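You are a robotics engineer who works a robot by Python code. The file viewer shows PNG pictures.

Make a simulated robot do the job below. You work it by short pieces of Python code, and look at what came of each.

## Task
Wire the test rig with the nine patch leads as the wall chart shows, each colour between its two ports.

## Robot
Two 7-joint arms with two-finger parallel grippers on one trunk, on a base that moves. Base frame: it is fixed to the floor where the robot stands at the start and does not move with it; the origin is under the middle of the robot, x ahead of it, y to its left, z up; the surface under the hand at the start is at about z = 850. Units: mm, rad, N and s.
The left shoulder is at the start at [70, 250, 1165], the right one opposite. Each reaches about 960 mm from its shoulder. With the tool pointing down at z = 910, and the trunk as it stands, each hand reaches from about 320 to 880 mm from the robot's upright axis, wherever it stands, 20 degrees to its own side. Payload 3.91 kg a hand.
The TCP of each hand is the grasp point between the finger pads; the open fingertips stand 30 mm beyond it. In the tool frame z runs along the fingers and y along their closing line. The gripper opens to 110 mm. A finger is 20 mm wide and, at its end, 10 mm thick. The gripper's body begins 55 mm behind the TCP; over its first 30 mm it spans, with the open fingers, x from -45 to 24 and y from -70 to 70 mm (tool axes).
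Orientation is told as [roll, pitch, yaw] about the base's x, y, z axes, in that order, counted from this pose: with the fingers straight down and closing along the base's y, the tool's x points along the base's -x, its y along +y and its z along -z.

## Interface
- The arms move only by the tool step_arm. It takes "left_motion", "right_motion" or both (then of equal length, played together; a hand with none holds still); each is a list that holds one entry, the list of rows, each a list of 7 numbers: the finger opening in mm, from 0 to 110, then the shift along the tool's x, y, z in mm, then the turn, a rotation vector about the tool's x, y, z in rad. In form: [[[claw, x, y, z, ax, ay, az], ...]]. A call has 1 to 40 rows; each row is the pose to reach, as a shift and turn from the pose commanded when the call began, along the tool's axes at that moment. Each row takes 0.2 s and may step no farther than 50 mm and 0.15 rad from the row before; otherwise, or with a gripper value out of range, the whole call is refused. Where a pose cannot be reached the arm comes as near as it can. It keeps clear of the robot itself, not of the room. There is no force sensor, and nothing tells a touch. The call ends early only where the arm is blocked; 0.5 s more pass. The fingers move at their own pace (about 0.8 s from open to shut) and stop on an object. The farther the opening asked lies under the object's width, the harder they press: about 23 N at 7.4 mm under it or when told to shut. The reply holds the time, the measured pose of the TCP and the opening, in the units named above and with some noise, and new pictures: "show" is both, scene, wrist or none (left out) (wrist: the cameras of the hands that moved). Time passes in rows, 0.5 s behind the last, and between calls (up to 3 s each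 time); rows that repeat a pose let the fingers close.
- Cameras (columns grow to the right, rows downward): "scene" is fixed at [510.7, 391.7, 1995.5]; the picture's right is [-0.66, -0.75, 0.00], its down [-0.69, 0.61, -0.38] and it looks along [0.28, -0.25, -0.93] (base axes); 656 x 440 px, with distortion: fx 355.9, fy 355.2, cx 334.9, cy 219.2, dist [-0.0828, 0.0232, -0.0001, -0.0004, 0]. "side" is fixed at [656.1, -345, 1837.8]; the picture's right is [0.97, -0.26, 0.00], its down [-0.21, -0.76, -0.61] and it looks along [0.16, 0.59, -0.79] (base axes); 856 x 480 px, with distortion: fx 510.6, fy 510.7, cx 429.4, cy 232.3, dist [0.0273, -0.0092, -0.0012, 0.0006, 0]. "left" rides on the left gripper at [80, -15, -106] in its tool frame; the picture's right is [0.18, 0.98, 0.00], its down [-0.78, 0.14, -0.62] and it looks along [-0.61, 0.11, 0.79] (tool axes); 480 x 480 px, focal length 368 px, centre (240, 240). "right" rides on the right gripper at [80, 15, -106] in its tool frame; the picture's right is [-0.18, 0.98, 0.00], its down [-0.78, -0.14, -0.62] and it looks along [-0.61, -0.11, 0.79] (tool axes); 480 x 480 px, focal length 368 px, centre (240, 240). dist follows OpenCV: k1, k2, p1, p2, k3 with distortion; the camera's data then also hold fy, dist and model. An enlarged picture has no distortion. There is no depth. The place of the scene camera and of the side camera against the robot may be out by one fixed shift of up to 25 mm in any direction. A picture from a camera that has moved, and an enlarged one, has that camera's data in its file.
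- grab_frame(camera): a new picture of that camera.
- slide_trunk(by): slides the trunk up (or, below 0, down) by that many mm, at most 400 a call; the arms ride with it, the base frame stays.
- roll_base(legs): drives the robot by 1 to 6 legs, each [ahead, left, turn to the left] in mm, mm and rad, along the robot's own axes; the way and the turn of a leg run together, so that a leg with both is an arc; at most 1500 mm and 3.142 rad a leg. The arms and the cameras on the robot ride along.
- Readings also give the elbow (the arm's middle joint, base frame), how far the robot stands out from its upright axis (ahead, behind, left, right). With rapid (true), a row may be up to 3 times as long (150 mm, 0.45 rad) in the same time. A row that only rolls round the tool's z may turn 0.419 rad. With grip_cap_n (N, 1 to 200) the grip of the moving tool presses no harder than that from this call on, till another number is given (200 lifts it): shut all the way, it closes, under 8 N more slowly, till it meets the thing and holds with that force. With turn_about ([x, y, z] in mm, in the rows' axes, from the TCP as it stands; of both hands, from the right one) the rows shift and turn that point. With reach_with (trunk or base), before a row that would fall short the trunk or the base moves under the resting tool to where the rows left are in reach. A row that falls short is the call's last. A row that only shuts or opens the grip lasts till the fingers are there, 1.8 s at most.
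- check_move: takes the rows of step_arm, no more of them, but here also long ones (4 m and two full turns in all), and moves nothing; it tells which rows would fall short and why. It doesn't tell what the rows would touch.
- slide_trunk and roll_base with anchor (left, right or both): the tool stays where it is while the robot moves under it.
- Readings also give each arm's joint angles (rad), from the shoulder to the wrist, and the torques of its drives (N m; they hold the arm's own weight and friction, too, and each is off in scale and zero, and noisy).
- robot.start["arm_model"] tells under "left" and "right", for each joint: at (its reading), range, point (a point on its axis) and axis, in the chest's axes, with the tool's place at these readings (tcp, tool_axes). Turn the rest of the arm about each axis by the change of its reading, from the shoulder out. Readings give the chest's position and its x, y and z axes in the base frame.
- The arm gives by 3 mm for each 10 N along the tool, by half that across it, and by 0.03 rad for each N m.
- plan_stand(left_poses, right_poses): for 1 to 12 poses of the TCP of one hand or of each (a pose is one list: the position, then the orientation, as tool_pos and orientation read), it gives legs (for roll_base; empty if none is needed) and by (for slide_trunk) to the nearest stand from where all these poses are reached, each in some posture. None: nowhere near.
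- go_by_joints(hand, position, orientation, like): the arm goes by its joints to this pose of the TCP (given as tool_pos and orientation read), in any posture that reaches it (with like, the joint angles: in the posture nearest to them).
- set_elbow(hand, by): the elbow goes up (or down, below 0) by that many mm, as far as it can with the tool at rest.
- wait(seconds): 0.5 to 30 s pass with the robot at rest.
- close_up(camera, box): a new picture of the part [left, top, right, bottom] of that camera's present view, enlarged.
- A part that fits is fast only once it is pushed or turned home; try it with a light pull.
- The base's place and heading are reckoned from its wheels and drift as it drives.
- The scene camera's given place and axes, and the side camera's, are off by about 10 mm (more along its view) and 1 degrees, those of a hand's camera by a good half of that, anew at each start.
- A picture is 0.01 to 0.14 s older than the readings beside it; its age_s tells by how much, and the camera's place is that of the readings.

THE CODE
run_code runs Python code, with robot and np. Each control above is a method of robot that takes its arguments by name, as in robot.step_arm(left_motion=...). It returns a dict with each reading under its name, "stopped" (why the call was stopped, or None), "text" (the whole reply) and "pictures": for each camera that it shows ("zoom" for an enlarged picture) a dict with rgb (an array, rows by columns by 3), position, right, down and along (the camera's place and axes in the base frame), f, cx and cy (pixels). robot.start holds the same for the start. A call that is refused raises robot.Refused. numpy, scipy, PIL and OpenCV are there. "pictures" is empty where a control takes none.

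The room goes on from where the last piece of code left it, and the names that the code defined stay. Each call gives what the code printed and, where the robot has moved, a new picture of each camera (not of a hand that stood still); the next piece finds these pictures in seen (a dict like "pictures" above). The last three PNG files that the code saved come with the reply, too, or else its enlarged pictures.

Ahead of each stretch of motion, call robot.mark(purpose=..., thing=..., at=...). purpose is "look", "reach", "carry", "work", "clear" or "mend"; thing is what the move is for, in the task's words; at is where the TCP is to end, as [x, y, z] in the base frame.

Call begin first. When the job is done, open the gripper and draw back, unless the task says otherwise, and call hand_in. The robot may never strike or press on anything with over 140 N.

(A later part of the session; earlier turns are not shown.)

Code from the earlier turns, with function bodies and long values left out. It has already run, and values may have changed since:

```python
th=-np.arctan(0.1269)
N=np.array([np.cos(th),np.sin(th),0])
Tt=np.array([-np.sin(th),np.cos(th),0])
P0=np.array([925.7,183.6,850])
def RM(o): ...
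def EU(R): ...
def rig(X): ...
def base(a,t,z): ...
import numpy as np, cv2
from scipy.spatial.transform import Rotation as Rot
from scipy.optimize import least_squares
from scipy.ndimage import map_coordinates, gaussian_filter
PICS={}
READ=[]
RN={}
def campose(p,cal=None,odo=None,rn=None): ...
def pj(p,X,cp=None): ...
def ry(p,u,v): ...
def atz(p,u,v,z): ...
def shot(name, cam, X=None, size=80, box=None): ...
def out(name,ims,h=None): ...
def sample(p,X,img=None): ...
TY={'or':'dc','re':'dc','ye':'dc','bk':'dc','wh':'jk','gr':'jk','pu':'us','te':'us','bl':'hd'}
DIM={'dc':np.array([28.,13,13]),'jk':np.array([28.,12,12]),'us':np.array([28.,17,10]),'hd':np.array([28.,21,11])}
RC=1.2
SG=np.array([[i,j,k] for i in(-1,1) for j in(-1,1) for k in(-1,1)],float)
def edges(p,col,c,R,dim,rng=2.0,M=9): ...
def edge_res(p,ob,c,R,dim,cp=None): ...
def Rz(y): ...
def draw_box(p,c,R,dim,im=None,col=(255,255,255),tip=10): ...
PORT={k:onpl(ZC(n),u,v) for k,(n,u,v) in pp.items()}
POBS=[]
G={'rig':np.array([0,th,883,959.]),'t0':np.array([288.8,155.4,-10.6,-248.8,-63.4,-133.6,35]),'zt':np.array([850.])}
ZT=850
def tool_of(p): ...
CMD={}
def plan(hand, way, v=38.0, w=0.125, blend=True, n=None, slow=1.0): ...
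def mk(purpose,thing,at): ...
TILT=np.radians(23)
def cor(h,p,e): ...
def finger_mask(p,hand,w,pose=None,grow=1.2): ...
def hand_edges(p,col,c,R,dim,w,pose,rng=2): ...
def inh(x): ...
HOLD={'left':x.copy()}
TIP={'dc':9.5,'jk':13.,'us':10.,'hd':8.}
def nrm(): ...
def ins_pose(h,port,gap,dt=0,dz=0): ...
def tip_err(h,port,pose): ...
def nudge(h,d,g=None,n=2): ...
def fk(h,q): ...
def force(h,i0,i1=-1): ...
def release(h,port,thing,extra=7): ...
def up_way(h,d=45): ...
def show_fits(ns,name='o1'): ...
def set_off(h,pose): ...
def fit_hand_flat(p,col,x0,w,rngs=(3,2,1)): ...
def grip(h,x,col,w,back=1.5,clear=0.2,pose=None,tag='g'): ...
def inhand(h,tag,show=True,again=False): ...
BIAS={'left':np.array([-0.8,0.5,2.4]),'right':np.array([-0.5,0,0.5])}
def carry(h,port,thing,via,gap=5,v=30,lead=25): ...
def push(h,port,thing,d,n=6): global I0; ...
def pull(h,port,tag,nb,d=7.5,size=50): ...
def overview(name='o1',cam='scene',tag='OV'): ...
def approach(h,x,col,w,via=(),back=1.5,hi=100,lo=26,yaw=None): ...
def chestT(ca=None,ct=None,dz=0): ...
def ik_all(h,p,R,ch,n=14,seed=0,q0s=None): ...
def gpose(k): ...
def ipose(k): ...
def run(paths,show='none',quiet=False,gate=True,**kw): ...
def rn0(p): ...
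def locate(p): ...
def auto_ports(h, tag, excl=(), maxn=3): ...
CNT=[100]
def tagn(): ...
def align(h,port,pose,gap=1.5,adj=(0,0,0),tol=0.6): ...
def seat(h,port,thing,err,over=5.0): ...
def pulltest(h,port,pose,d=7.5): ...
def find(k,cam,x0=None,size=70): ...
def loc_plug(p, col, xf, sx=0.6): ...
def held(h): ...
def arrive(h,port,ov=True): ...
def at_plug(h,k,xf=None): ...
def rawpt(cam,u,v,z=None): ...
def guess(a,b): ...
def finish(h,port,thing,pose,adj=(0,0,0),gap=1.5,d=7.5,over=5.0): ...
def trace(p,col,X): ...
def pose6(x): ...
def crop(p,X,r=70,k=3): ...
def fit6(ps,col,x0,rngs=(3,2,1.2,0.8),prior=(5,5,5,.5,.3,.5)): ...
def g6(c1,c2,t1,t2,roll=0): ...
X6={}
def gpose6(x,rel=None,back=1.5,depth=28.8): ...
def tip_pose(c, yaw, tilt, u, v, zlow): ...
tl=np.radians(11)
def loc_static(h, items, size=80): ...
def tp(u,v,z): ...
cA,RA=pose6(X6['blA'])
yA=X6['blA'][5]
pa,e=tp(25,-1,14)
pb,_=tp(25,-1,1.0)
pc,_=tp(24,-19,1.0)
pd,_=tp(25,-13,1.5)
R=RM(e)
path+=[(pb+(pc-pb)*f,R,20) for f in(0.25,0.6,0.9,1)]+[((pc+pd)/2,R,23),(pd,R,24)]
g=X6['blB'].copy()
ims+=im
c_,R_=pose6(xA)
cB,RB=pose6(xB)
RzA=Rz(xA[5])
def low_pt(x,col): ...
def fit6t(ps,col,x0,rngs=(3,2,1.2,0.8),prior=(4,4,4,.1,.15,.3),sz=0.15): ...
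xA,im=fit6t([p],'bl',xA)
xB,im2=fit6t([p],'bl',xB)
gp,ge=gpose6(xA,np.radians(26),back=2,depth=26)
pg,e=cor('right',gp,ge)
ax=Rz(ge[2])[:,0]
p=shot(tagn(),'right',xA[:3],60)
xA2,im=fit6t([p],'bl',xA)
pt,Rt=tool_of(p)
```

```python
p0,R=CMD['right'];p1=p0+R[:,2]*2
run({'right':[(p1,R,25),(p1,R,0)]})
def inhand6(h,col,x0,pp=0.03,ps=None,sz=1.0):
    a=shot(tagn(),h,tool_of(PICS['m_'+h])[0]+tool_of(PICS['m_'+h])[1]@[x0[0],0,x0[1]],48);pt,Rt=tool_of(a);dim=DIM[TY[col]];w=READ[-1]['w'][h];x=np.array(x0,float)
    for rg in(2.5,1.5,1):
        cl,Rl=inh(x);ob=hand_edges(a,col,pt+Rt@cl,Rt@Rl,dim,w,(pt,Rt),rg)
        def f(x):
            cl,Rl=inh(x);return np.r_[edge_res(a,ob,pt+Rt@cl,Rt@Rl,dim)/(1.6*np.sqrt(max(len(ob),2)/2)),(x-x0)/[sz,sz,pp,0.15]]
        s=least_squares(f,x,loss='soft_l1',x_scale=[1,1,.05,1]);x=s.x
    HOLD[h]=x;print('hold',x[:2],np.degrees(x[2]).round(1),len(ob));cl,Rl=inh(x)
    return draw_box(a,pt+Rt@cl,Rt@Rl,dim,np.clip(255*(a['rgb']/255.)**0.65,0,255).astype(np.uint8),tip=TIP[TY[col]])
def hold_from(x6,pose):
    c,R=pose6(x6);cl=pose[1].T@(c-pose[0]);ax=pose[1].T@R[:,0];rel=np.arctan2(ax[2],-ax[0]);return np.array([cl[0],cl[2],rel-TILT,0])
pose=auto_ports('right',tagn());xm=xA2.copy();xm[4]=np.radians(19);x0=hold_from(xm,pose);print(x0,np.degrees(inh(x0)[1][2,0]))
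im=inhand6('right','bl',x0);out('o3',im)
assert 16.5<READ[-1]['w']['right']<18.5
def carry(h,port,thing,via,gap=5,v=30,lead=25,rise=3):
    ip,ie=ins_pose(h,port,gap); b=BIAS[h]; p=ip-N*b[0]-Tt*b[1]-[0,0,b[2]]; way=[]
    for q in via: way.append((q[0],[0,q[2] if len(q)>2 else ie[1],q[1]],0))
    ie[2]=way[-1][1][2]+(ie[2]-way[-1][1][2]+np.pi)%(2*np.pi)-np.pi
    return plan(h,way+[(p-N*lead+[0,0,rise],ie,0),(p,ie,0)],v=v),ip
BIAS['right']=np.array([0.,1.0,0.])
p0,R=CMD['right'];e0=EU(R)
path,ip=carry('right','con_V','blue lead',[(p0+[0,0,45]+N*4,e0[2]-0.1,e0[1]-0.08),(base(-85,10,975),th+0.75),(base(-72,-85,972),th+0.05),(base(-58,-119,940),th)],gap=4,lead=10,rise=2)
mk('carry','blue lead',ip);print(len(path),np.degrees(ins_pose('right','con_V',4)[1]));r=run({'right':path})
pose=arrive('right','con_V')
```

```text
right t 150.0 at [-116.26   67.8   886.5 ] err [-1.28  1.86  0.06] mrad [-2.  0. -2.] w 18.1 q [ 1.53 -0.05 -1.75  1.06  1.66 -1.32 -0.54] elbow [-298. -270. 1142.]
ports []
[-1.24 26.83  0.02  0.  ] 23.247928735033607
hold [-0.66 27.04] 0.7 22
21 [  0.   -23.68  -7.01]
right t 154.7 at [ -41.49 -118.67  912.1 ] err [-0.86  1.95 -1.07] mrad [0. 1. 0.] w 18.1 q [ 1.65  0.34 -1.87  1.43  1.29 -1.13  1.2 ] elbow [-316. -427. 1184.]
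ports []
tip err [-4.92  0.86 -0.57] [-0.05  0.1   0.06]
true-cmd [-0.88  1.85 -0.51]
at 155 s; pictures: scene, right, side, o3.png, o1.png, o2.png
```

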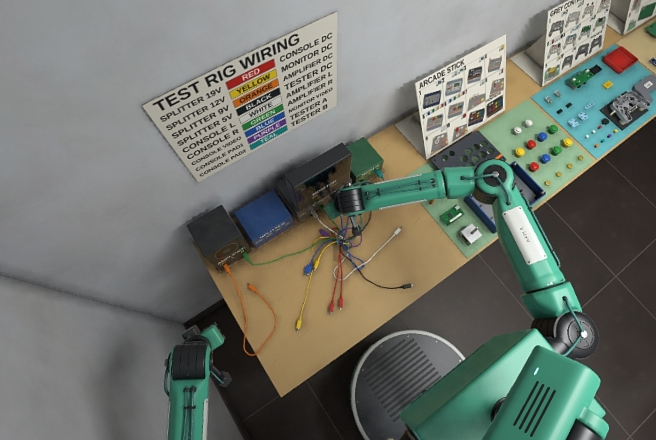

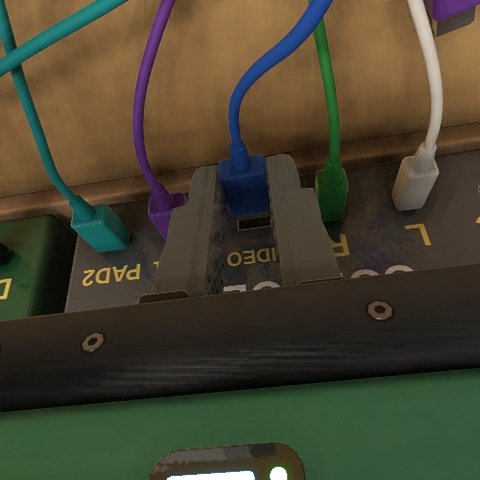

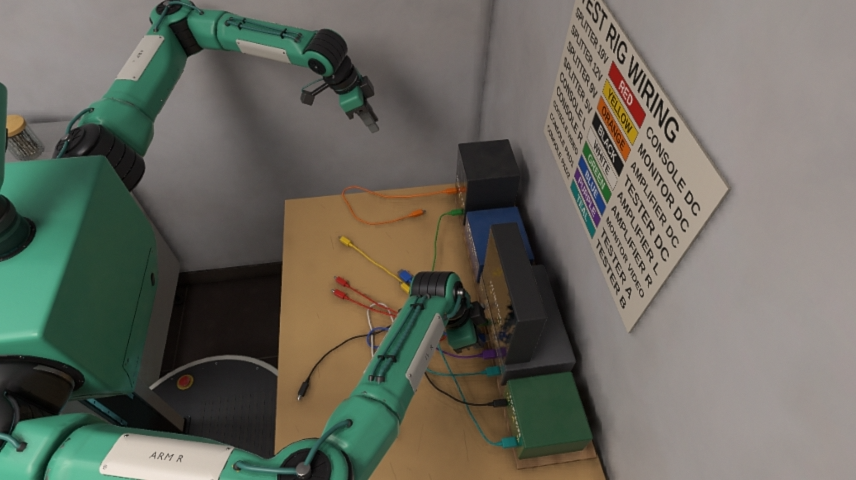

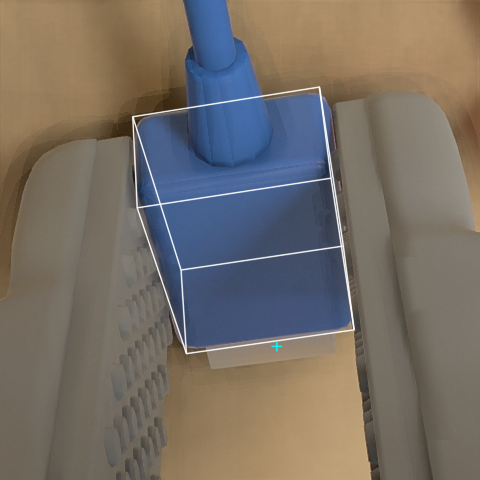

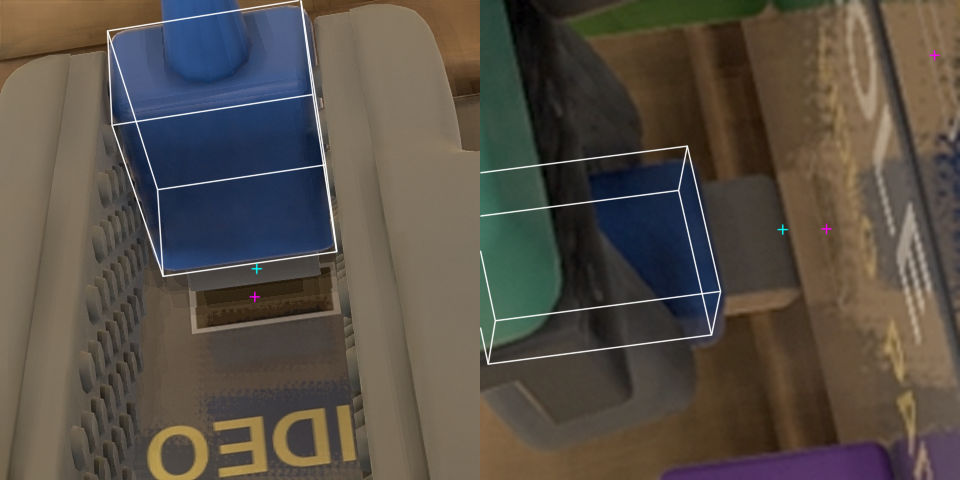

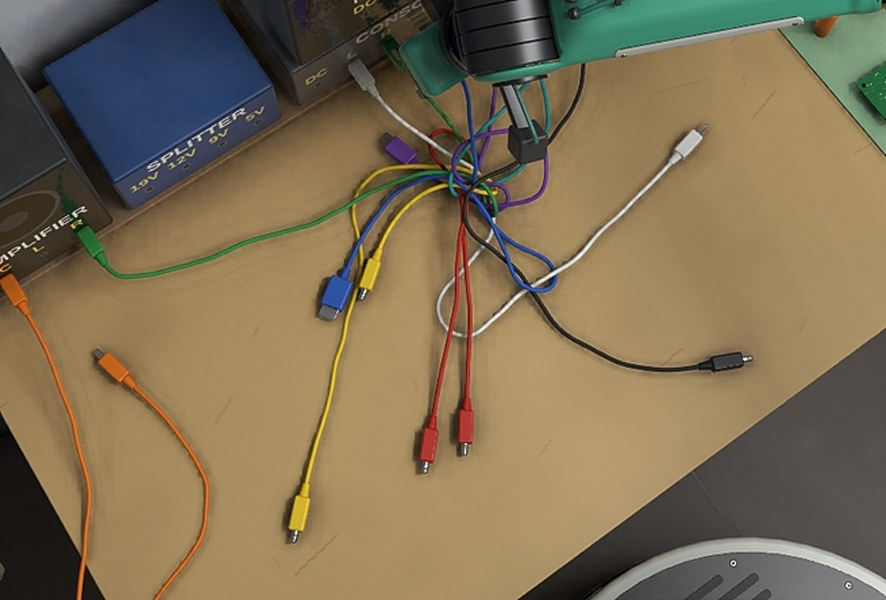

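```python
def yel(im):
    x=im.astype(np.float32);v=np.minimum(x[...,0],x[...,1])-x[...,2];return gaussian_filter(v,1.0)
S_L=0.15;LREF={}
def lab_patch(p,k,pad,X=None):
    a,t,z=rig(PORT[k] if X is None else X);tt=np.arange(t+16+pad,t-16-pad+1e-6,-S_L);zz=np.arange(z+25+pad,z+8-pad+1e-6,-S_L);TT,ZZ=np.meshgrid(tt,zz)
    X=P0+a*N+TT[...,None]*Tt;X[...,2]=ZZ;return X
def on_face(p,uv,k): 
    o,d=ry(p,*uv);n=nrm();return o+d*((PORT[k]-o)@n)/(d@n)
for k,n in{'amp_L':'L4b','amp_R':'L4b','amp_DC':'S_amp','sp19':'S_spl','sp12':'S_spl','sp9':'L10e','sp5':'L10e','con_DC':'R1b','con_L':'R1b','con_R':'R1b','con_V':'R1b','con_P1':'R1a','con_P2':'R1a','tes_DC':'R1a','tes_A':'R1a','tes_B':'R1a','mon_V':'L10b','mon_DC':'S_con'}.items():
    uv=[o[2] for o in POBS if o[:2]==(n,k)][0];LREF[k]=sample(PICS[n],lab_patch(None,k,4.5,on_face(PICS[n],uv,k)))
ks=list(LREF);out('o3',np.vstack([np.hstack([LREF[k][:170,:270] for k in ks[i:i+6]]) for i in(0,6,12)]),340)
def body_mask(p,h):
    m=finger_mask(p,h,READ[p['ri']]['w'][h],tool_of(p),grow=1.5);H,W=m.shape;vv,uu=np.mgrid[:H,:W];f0=PICS[h+'0']['f']
    U=240+(uu-p['cx'])*f0/p['f'];V=240+(vv-p['cy'])*f0/p['f'];m[V>((290+U*0.085) if h=='left' else (317-U*0.12))]=1;m[:2]=1;m[-2:]=1;m[:,:2]=1;m[:,-2:]=1;return m
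def find_label(p,k,h):
    X=lab_patch(p,k,0);im=sample(p,X);vis=(sample(p,X,(1-body_mask(p,h)).astype(np.float32))>0.9).astype(np.float32)
    if vis.mean()<0.3: return None,0,None
    Y=yel(LREF[k]);T=yel(im);m=np.nan_to_num(cv2.matchTemplate(Y,T,cv2.TM_CCOEFF_NORMED,mask=vis),posinf=0,neginf=0);j,i=np.unravel_index(m.argmax(),m.shape);c=int(round(4.5/S_L))
    d=np.array([(i-c)*S_L,(j-c)*S_L])
    return pj(p,PORT[k]+[0,0,16]+Tt*d[0]+[0,0,d[1]]),float(m.max()),d
LOBS={}
def locate(p):
    k=(p['cam'],p['ri']); m=rn0(p); obs=[(n,PORT[q],uv,1) for n,q,uv in POBS if (PICS[n]['cam'],PICS[n]['ri'])==k]+[(n,PORT[q]+[0,0,16],uv,1.6) for n,q,uv in LOBS.get(k,[])]
    def f(e):
        r=[(e-m)/np.repeat((0.55,0.001),3)]
        for n,X,uv,s in obs: r.append((pj(PICS[n],X,campose(PICS[n],rn={k:e}))-uv)/(0.5+0.4*PICS[n]['f']/1000)/s)
        return np.concatenate(r)
    RN[k]=least_squares(f,m,x_scale=[1,1,1,.002,.002,.002]).x; return tool_of(p)
_ap=auto_ports
def auto_ports(h,tag,excl=(),maxn=3):
    pose=_ap(h,tag,excl,maxn);p=PICS['m_'+h];key=(h,p['ri'])
    if not excl or sum((PICS[o[0]]['cam'],PICS[o[0]]['ri'])==key for o in POBS)>=2: return pose
    got=[];LOBS[key]=[]
    for k in PORT:
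        if np.linalg.norm(PORT[k]-PORT[excl[0]])>110 or abs(PORT[k][2]-PORT[excl[0]][2])>80: continue
        u,v=pj(p,PORT[k]+[0,0,16])
        if not(10<u<470 and 10<v<330): continue
        q=shot(tag+'l'+k,h,PORT[k]+[0,0,16],42);uv,sc,d=find_label(q,k,h)
        if uv is None: continue
        got.append((k,round(sc,2),d.round(1).tolist()))
        if sc>0.8 and abs(d).max()<3.5: LOBS[key].append((q['name'],k,uv))
    print('labels',got);return locate(p)
pose=arrive('right','con_V',ov=False)
```

```text
ports []
labels [('con_L', 0.92, [0.9, -0.2]), ('con_R', 0.9, [0.9, 0.0]), ('con_V', 0.73, [1.0, 0.2]), ('con_P2', 0.91, [1.0, 0.2])]
tip err [-5.03 -0.02 -0.52] [-0.03  0.1   0.04]
true-cmd [-0.99  0.96 -0.46]
at 155 s; pictures: o3.png, o1.png
```

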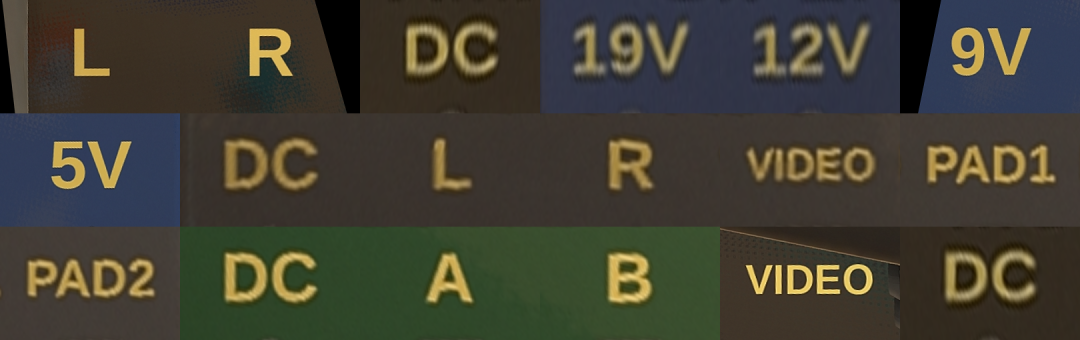

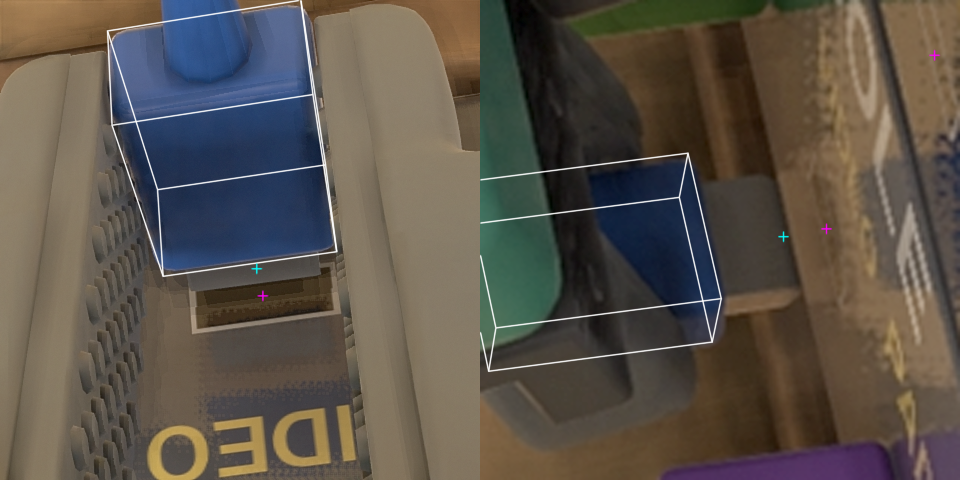

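```python
pose=seat('right','con_V','blue lead',np.array([-4.7,-0.4,-0.5]))
if tip_err('right','con_V',pose)[0][0]>8: print(pulltest('right','con_V',pose,7.5))
```

```text
right t 156.1 at [ -27.71 -120.04  914.3 ] err [-6.28  0.1   0.63] mrad [-2. 24.  0.] w 18.1 q [ 1.64  0.31 -1.86  1.35  1.33 -1.14  1.13] elbow [-308. -414. 1180.]
force [16.78  3.15  2.52]
ports []
labels [('con_L', 0.91, [-0.4, -0.3]), ('con_R', 0.88, [-0.4, 0.0]), ('con_V', 0.74, [-0.2, 0.3]), ('con_P2', 0.91, [0.0, 0.0])]
tip err [8.4  0.44 0.32] [-0.25  1.36  0.02]
true-cmd [-6.21  1.11  0.61]
ports []
labels [('con_L', 0.92, [-0.8, 0.4]), ('con_R', 0.88, [-0.6, 0.6]), ('con_V', 0.8, [-0.3, 1.0]), ('con_P2', 0.91, [-0.2, 0.6])]
pull force [2.28 1.25 2.07] depth 8.4 -> 8.3 true-cmd [0.81 0.98 0.09]
True
at 157 s; pictures: scene, right, side, o1.png
```

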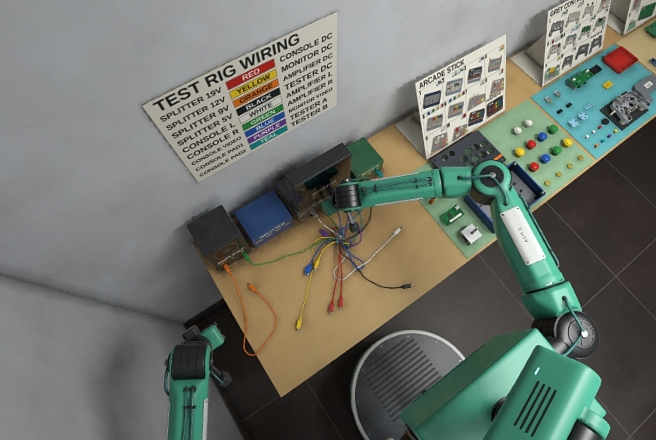

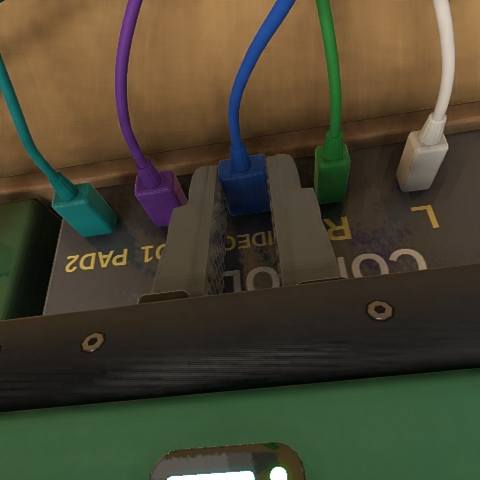

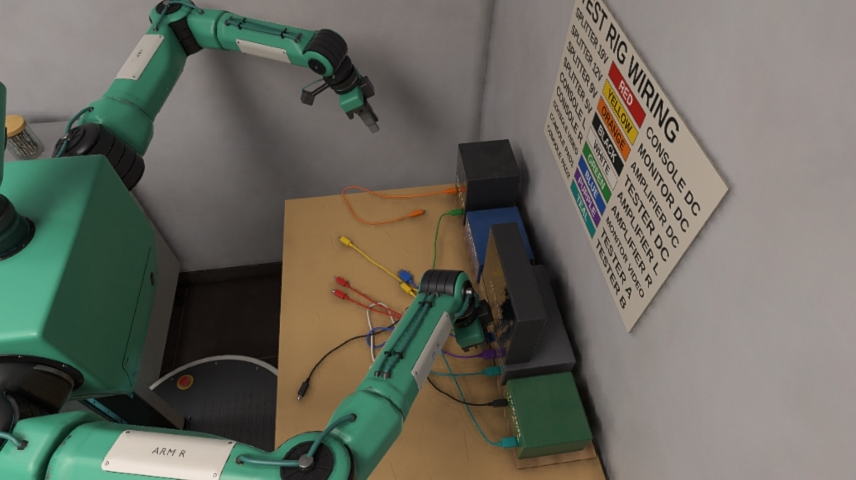

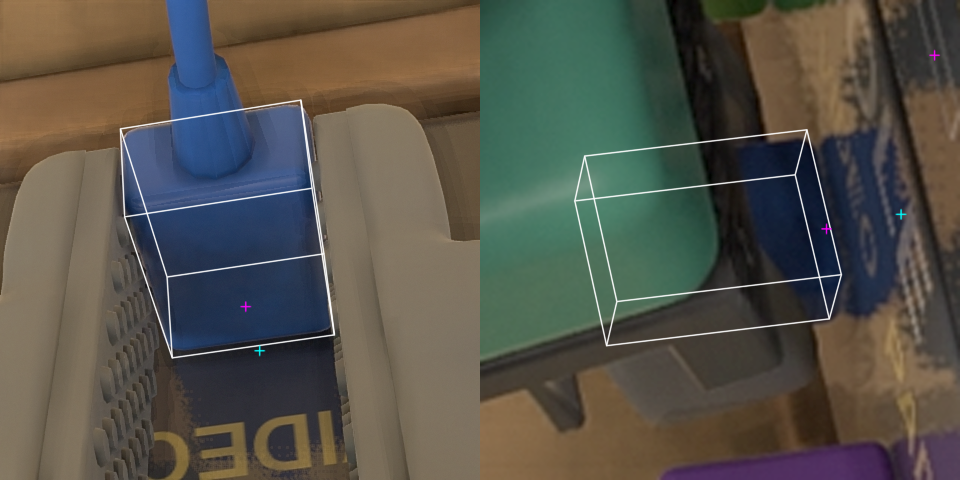

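```python
pose=tool_of(PICS['m_right']);print(pulltest('right','con_V',pose,2.2))
s=shot('Sv','side',PORT['con_V'],60);out('o1',np.clip(255*(crop(s,PORT['con_V']+Tt*-20,120,3)['rgb']/255.)**0.7,0,255).astype(np.uint8))
```

```text
ports []
labels [('con_L', 0.91, [0.4, -0.3]), ('con_R', 0.88, [0.4, -0.3]), ('con_V', 0.77, [0.8, 0.2]), ('con_P2', 0.9, [0.9, -0.3])]
pull force [-2.99  0.85  0.36] depth 8.3 -> 8.4 true-cmd [ 2.97  1.07 -0.1 ]
True
at 158 s; pictures: scene, side, o1.png
```

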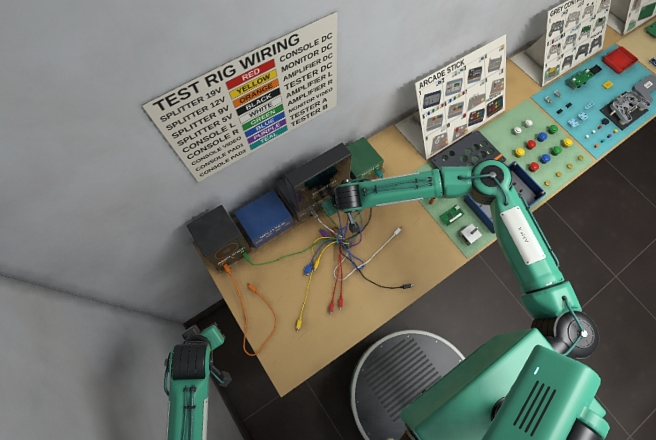

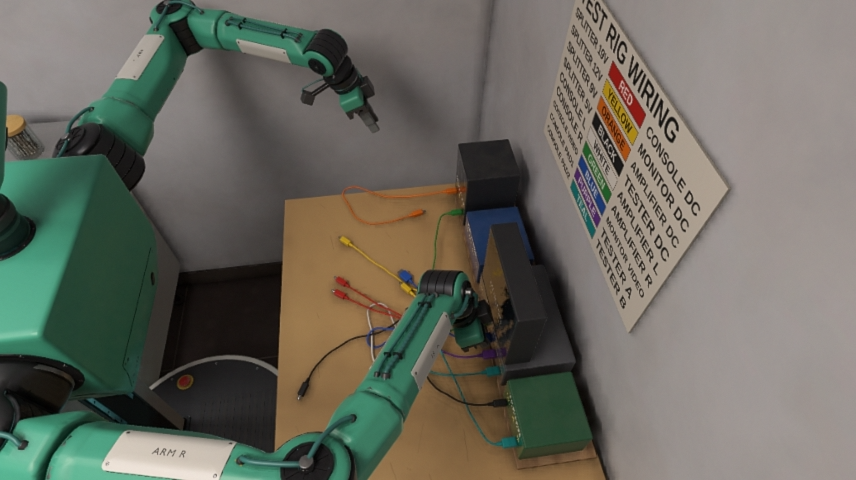

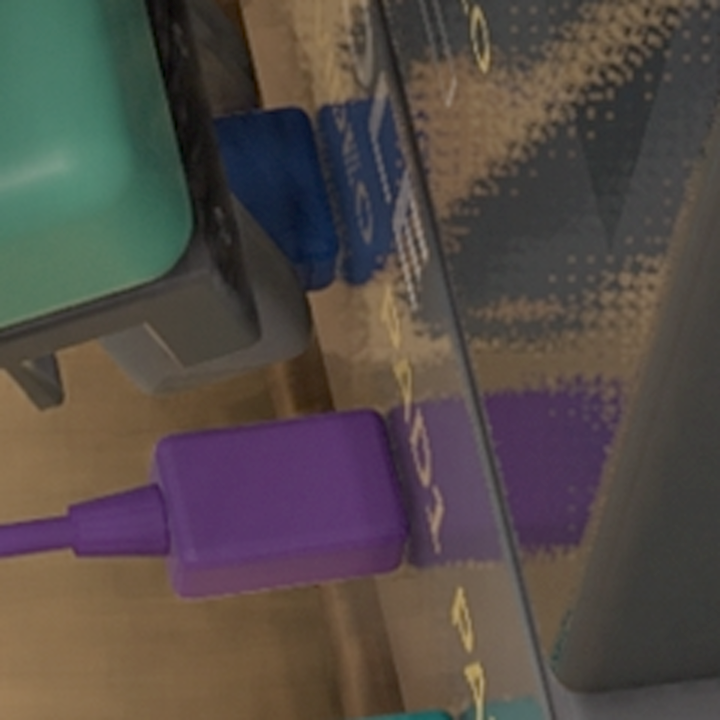

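```python
for i in range(I0,len(READ)):
    print(i,(Rot.from_matrix(READ[i]['right'][1]@CMD['right'][1].T).as_rotvec()*1000).round(0),READ[i]['tq']['right'],force('right',I0,i))
def seated(k,col,cams=('side','scene'),show=False):
    n=nrm();x0=np.r_[PORT[k]-n*12.7,0,0,G['rig'][1]];ps=[shot(tagn(),c,x0[:3],60) for c in cams]
    x,ims=fit6(ps,col,x0,rngs=(1.5,1,0.7),prior=(2,2,0.5,.03,.05,.05));d=x[:3]-PORT[k];print('   ',k,'centre from front',(-d@n).round(2),'side',(d@Tt).round(2),'z',d[2].round(2));return ims
ims=seated('con_P1','pu',('side',))+seated('con_P2','te',('side',))+seated('tes_DC','bk')+seated('amp_R','gr');out('o1',ims,300)
```

```text
74 [0. 1. 0.] [29.42 -0.78  8.99 -2.2  -0.35  0.1  -0.09] [0. 0. 0.]
75 [-2. 24.  0.] [35.35 -0.44 12.41 -8.23 -2.99  2.25 -0.13] [16.78  3.15  2.52]
76 [-0.  7.  2.] [31.71 -1.11 10.24 -2.97 -0.75  0.62 -0.04] [2.28 1.25 2.07]
77 [1. 1. 1.] [28.71 -1.77  9.36 -1.18  0.23  0.05 -0.13] [-2.99  0.85  0.36]
pu [ -15.54 -154.79  888.62] roll pitch yaw [1.1 0.6 0.4] [44] 0.22 above bench 37.3
    con_P1 centre from front 12.51 side -0.35 z -0.05
te [ -15.21 -189.68  888.63] roll pitch yaw [8.7 0.5 0.5] [57] 0.26 above bench 37.3
    con_P2 centre from front 12.31 side -0.3 z -0.05
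bk [ -15.62 -251.52  888.46] roll pitch yaw [-0.3  3.3  1.2] [31, 7] 0.35 above bench 37.1
    tes_DC centre from front 12.96 side 0.46 z -0.21
gr [-17.03 212.12 888.64] roll pitch yaw [-1.9  0.   1.6] [39, 41] 0.47 above bench 37.3
    amp_R centre from front 12.56 side -0.57 z -0.03
at 158 s; pictures: o1.png
```

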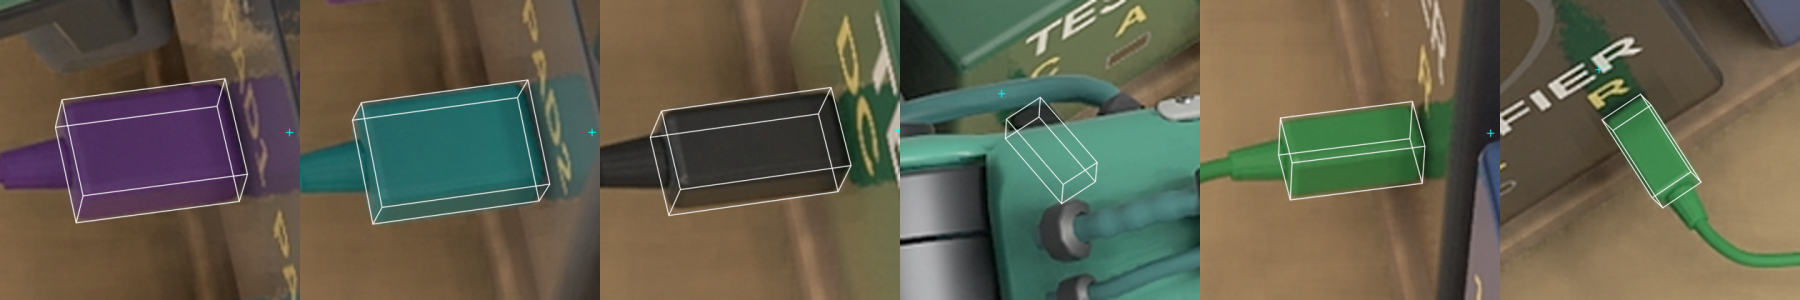

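```python
K2=shot('K2','scene',base(-90,-45,860),100)
g=X6['pu1'].copy();g[3]=0;g[2]=ZT+5.1;g[:2]=base(-84,-45,0)[:2]
xP,im=fit6t([K2],'pu',g,rngs=(5,3,2,1),prior=(5,5,3,.3,.1,.3));out('o2',[K2,im[0]],600)
release('right','con_V','blue lead',5.5)
gp,ge=gpose6(xP);Rg=RM(ge)
mk('reach','purple lead',gp)
run({'right':plan('right',[up_way('right',60),(gp-Rg[:,2]*75+[0,0,20],ge,22)])})
ims=seated('con_V','bl',('side',));
p=shot(tagn(),'right',xP[:3],120);RN['right',p['ri']]=rn0(p);K1=shot('K1','side',base(-90,-45,860),100);out('o1',ims+[p,K1],480)
```

```text
pu [-83.26 -44.08 857.48] roll pitch yaw [-4.5  2.5 14.9] [52] above bench 6.1
right t 160.4 at [-120.73  -54.23  974.4 ] err [-0.97 -0.4  -0.33] mrad [-3. -3.  1.] w 22.9 q [ 1.75  0.32 -1.81  1.62  1.4  -1.2   1.1 ] elbow [-313. -411. 1222.]
bl [ -15.92 -119.53  888.58] roll pitch yaw [ 0.1 -2.   0.1] [58] 0.23 above bench 37.2
    con_V centre from front 12.75 side -0.06 z -0.1
at 160 s; pictures: scene, right, side, o2.png, o1.png
```

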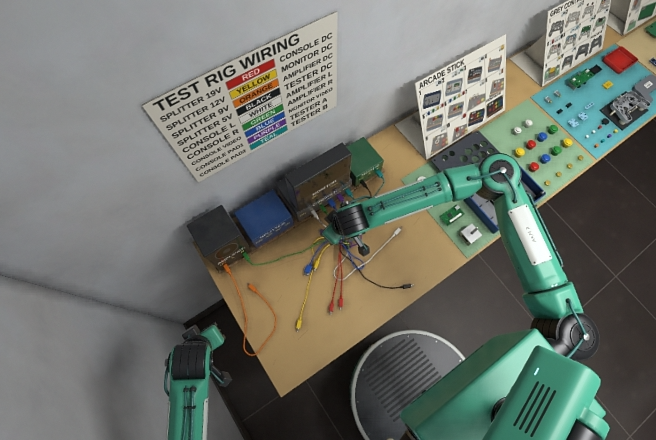

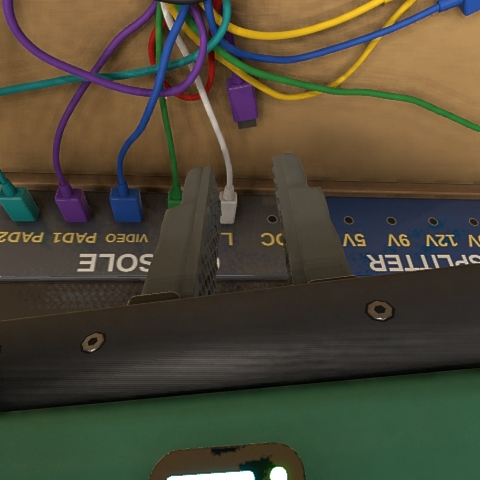

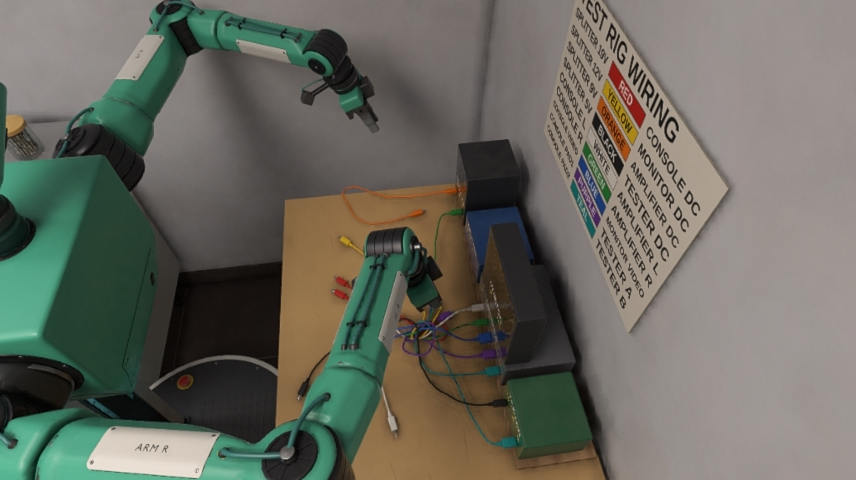

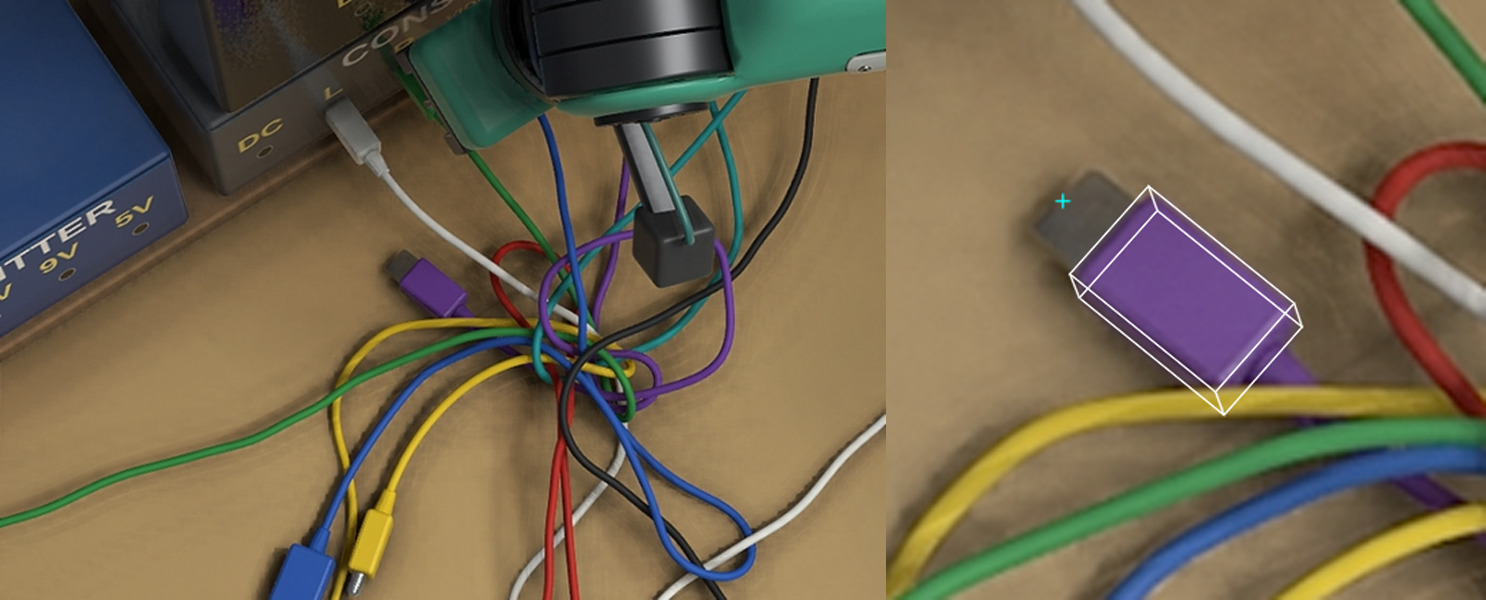

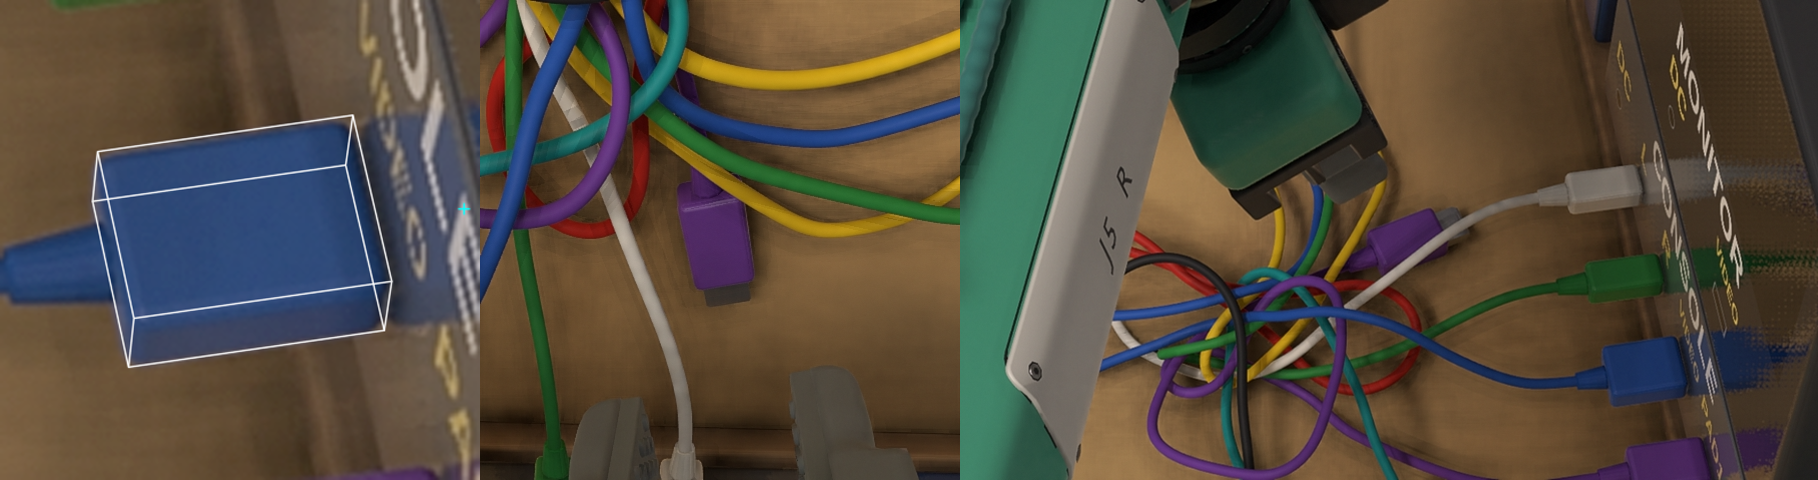

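```python
ph=PICS['T%d'%CNT[0]]
xP,im=fit6t([K2,ph],'pu',xP,rngs=(2,1.2,1))
c=xP[:3];Q=Rz(xP[5])
def strands(pics,cols,c,Q,ur=(-50,50),vr=(-50,50),zr=(852,925),step=1.0):
    U,V,Zz=np.meshgrid(np.arange(*ur,step),np.arange(*vr,step),np.arange(*zr,step),indexing='ij');X=c+U[...,None]*Q[:,0]+V[...,None]*Q[:,1];X[...,2]=Zz
    res={}
    for col in cols:
        m=np.min([trace(p,col,X) for p in pics],0)>0.1;res[col]=np.c_[U[m],V[m],Zz[m]-ZT]
    return res
import matplotlib;matplotlib.use('Agg');import matplotlib.pyplot as plt
CO={'ye':'gold','gr':'green','wh':'gray','re':'red','bl':'blue','te':'teal','pu':'purple','bk':'black','or':'orange'}
def plot_strands(res,name='o1'):
    fig,ax=plt.subplots(figsize=(7,7),dpi=90)
    for col,P in res.items():
        if len(P)==0: continue
        ax.plot(-P[:,1],P[:,0],'.',c=CO[col],ms=2);last=[]
        for q in P[::25]:
            if all(np.hypot(q[0]-l[0],q[1]-l[1])>12 for l in last): last.append(q);ax.text(-q[1]+1.5,q[0],'%d'%q[2],fontsize=9)
    ax.set_aspect('equal');ax.grid();ax.set_xlabel('right (-v)');ax.set_ylabel('u');fig.tight_layout();fig.savefig(name+'.png');plt.close(fig)
plot_strands(strands([K2,ph],['ye','gr','wh','re','bl','te','pu'],c,Q))
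```

```text
pu [-82.91 -44.28 856.76] roll pitch yaw [-1.3 -0.8 15.3] [52, 58] above bench 5.4
Traceback (most recent call last):
  File "code84", line 11, in <module>
    import matplotlib;matplotlib.use('Agg');import matplotlib.pyplot as plt
    ^^^^^^^^^^^^^^^^^
ModuleNotFoundError: No module named 'matplotlib'
at 160 s; pictures: none, as the robot has not moved
```

```python
CO={'ye':(220,180,0),'gr':(0,150,0),'wh':(150,150,150),'re':(220,0,0),'bl':(0,60,230),'te':(0,150,150),'pu':(140,0,170),'bk':(0,0,0),'or':(255,120,0)}
def plot_strands(res,name='o1',k=6,w=22):
    im=np.full((100*k,100*k,3),255,np.uint8);f=lambda u,v:(int((50-v)*k),int((50-u)*k))
    for g in range(-50,51,10): cv2.line(im,f(g,-50),f(g,50),(225,225,225),1);cv2.line(im,f(-50,g),f(50,g),(225,225,225),1)
    for col,P in res.items():
        for q in P: cv2.circle(im,f(q[0],q[1]),2,CO[col],-1)
    for col,P in res.items():
        last=[]
        for q in P[::10]:
            if all(np.hypot(q[0]-l[0],q[1]-l[1])>13 for l in last): last.append(q);x,y=f(q[0],q[1]);cv2.putText(im,'%d'%np.median(P[np.hypot(P[:,0]-q[0],P[:,1]-q[1])<2.5,2]),(x+8,y),cv2.FONT_HERSHEY_SIMPLEX,0.45,(0,0,0),1,cv2.LINE_AA)
    for s in(-1,1): cv2.rectangle(im,f(8,s*w/2),f(-11,s*(w/2+11)),(0,0,0),1)
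    out(name,im)
plot_strands(strands([K2,ph],['ye','gr','wh','re','bl','te','pu'],c,Q))
```

```text
at 160 s; pictures: o1.png
```

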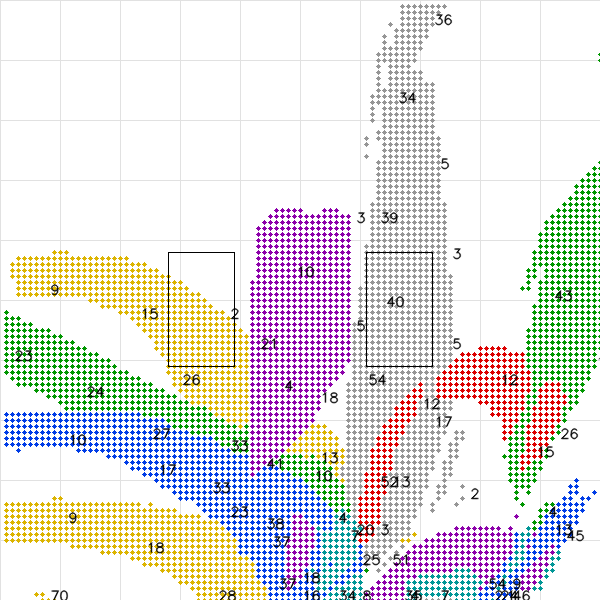

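```python
def plen(n,P,z=855): X=np.array([atz(PICS[n],u,v,z) for u,v in P]);return np.linalg.norm(np.diff(X,axis=0),axis=1).sum().round(0)
print('purple',plen('l2',[(548,126),(460,127),(380,134),(300,130),(262,135),(243,152),(243,172),(262,183),(290,175),(325,153),(400,135),(460,132),(553,147)]))
print('white',plen('l2',[(518,370),(505,290),(488,200),(482,110),(468,88),(445,83),(424,98),(423,125),(436,170),(440,225),(457,300),(469,382)]))
print('green',plen('l2',[(606,300),(540,230),(490,178),(462,130),(443,85),(420,69),(395,76),(386,98),(410,140),(445,198),(500,250),(556,312)]))
print('orange',plen('l1',[(543,69),(400,92),(320,106),(240,110),(190,125),(174,148),(190,170),(215,170),(300,151),(400,140),(553,111)]))
print('blue',plen('leads',[(246,269),(300,240),(390,215),(412,200),(414,178),(395,169),(330,192),(290,212),(235,240)]))
a=shot('Kh','right',base(-140,-75,880),130);b=shot('Ks','side',base(-135,-80,880),90);c_=shot('Kc','scene',base(-135,-80,880),90)
out('o1',[np.clip(255*(crop(b,base(-135,-85,880),150,3)['rgb']/255.)**0.75,0,255).astype(np.uint8),np.clip(255*(crop(K2,base(-140,-80,880),110,4)['rgb']/255.)**0.75,0,255).astype(np.uint8)],880)
plot_strands(strands([K2,ph,K1],['ye','gr','wh','re'],c,Q),'o2')
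```

```text
purple 510.0
white 505.0
green 512.0
orange 507.0
blue 498.0
at 160 s; pictures: o1.png, o2.png
```

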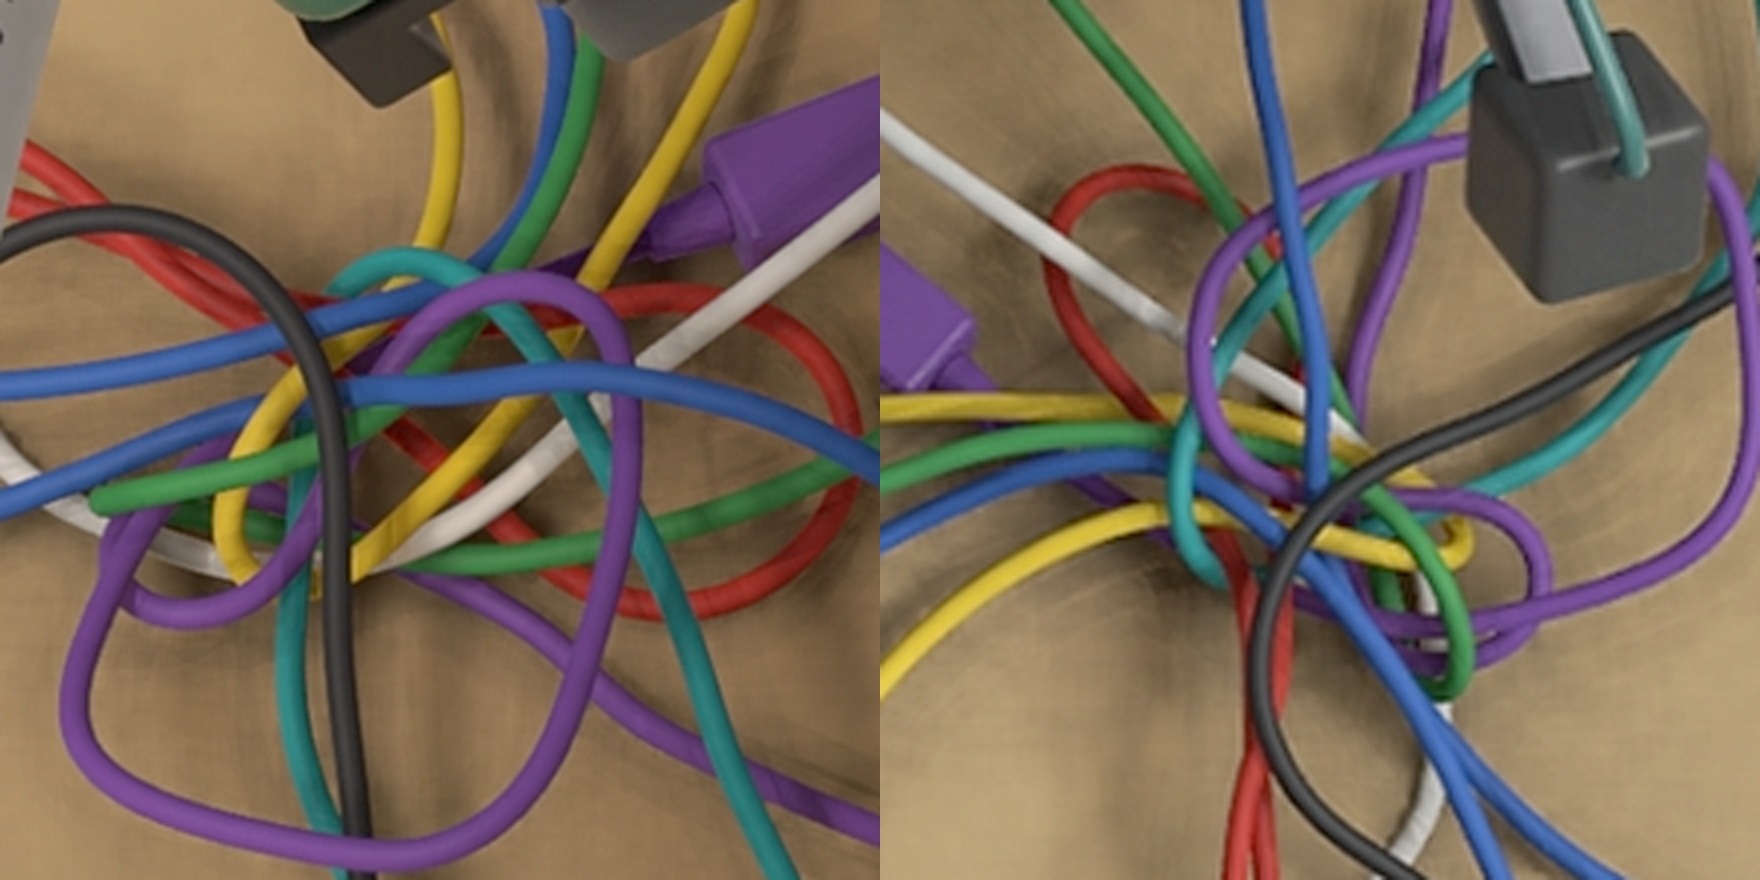

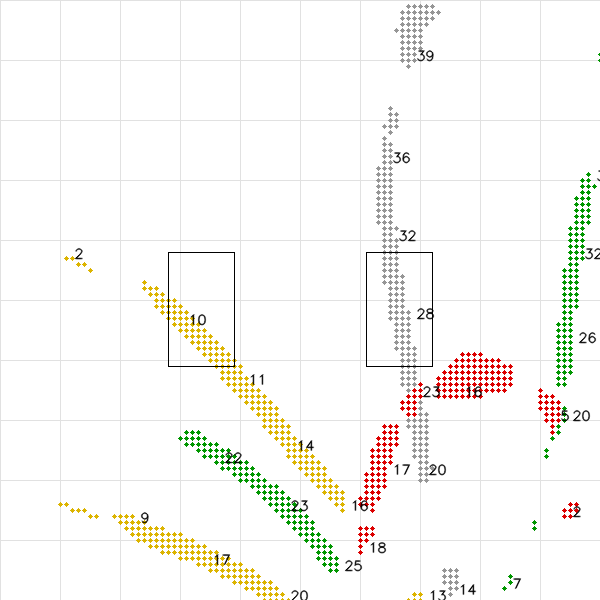

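```python
pose,im,_=loc_static('right',[('pu',xP)],60)
def tp(u,v,z): p,e=tip_pose(c,xP[5],TILT,u,v,z); return cor('right',p,e)
W=[(*tp(12,14,48),22),(*tp(19,13,20),22),(*tp(20,2,13),22),(*tp(19,0,2),22)]
run({'right':plan('right',W,v=20)})
pose,im,p=loc_static('right',[('pu',xP)],75);out('o1',im)
```

```text
true-cmd [-0.12  0.25  0.24]
right t 162.6 at [-75.58 -41.45 883.2 ] err [ 0.19  1.16 -1.45] mrad [-1.  3. -2.] w 22.8 q [ 1.61  0.24 -1.88  1.44  1.29 -1.06  1.06] elbow [-302. -385. 1164.]
true-cmd [-0.42  0.58 -0.6 ]
at 163 s; pictures: scene, right, side, o1.png
```

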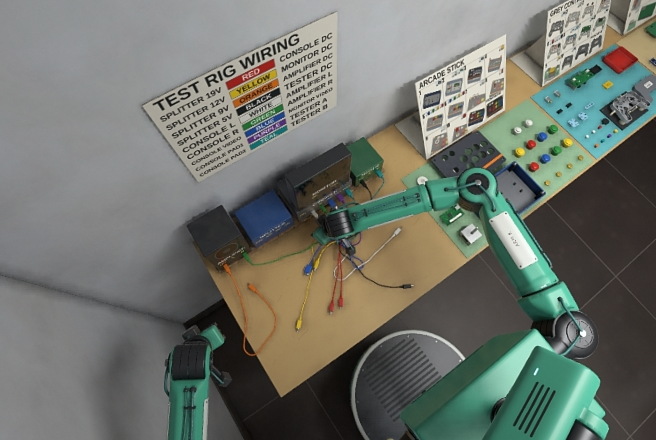

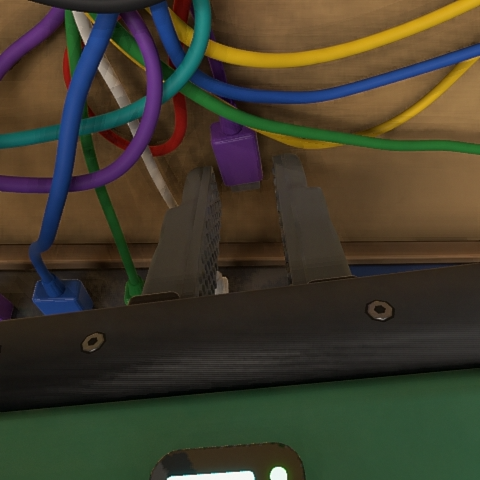

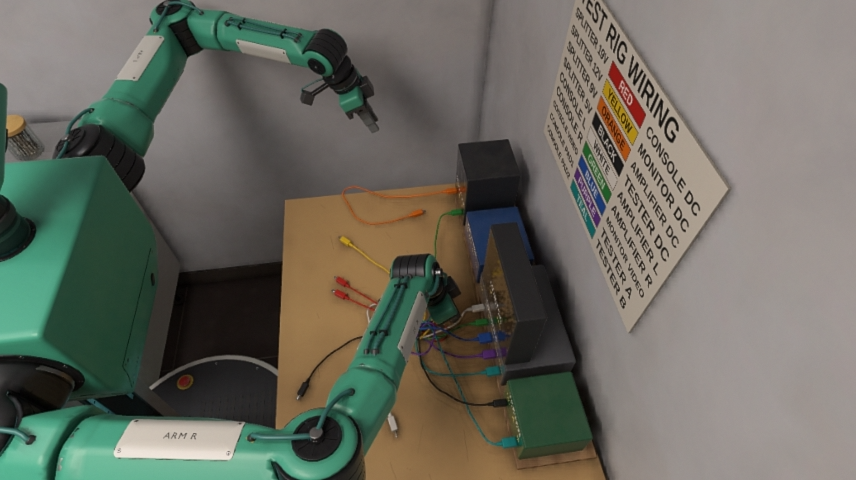

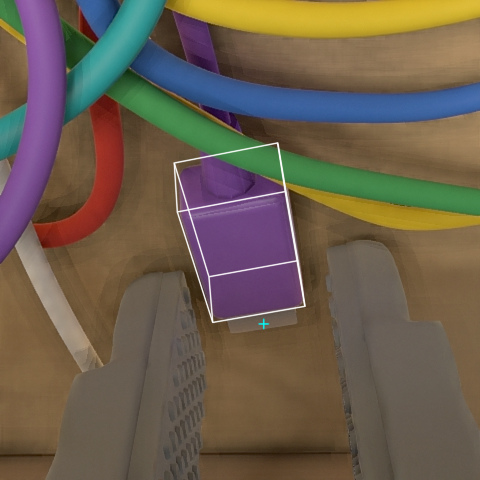

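```python
pa,e=tp(-1,0,0.6)
run({'right':plan('right',[(pa,e,22)],v=12)})
p=shot(tagn(),'right',c,60);RN['right',p['ri']]=rn0(p)
xP2,im=fit6t([p],'pu',xP,rngs=(4,2,1),prior=(3,3,1,.05,.03,.2));pt,Rt=tool_of(p);cl=Rt.T@(xP2[:3]-pt);print(cl);out('o1',[p,im[0]])
```

```text
right t 163.8 at [-94.02 -46.3  883.2 ] err [ 0.74  1.93 -0.89] mrad [-1. -2. -2.] w 22.9 q [ 1.61  0.27 -1.88  1.52  1.25 -1.06  1.12] elbow [-308. -397. 1166.]
pu [-81.68 -43.82 856.72] roll pitch yaw [-1.6 -0.4 14.5] [58] above bench 5.4
[-1.09 -0.56 29.47]
at 164 s; pictures: scene, right, side, o1.png
```

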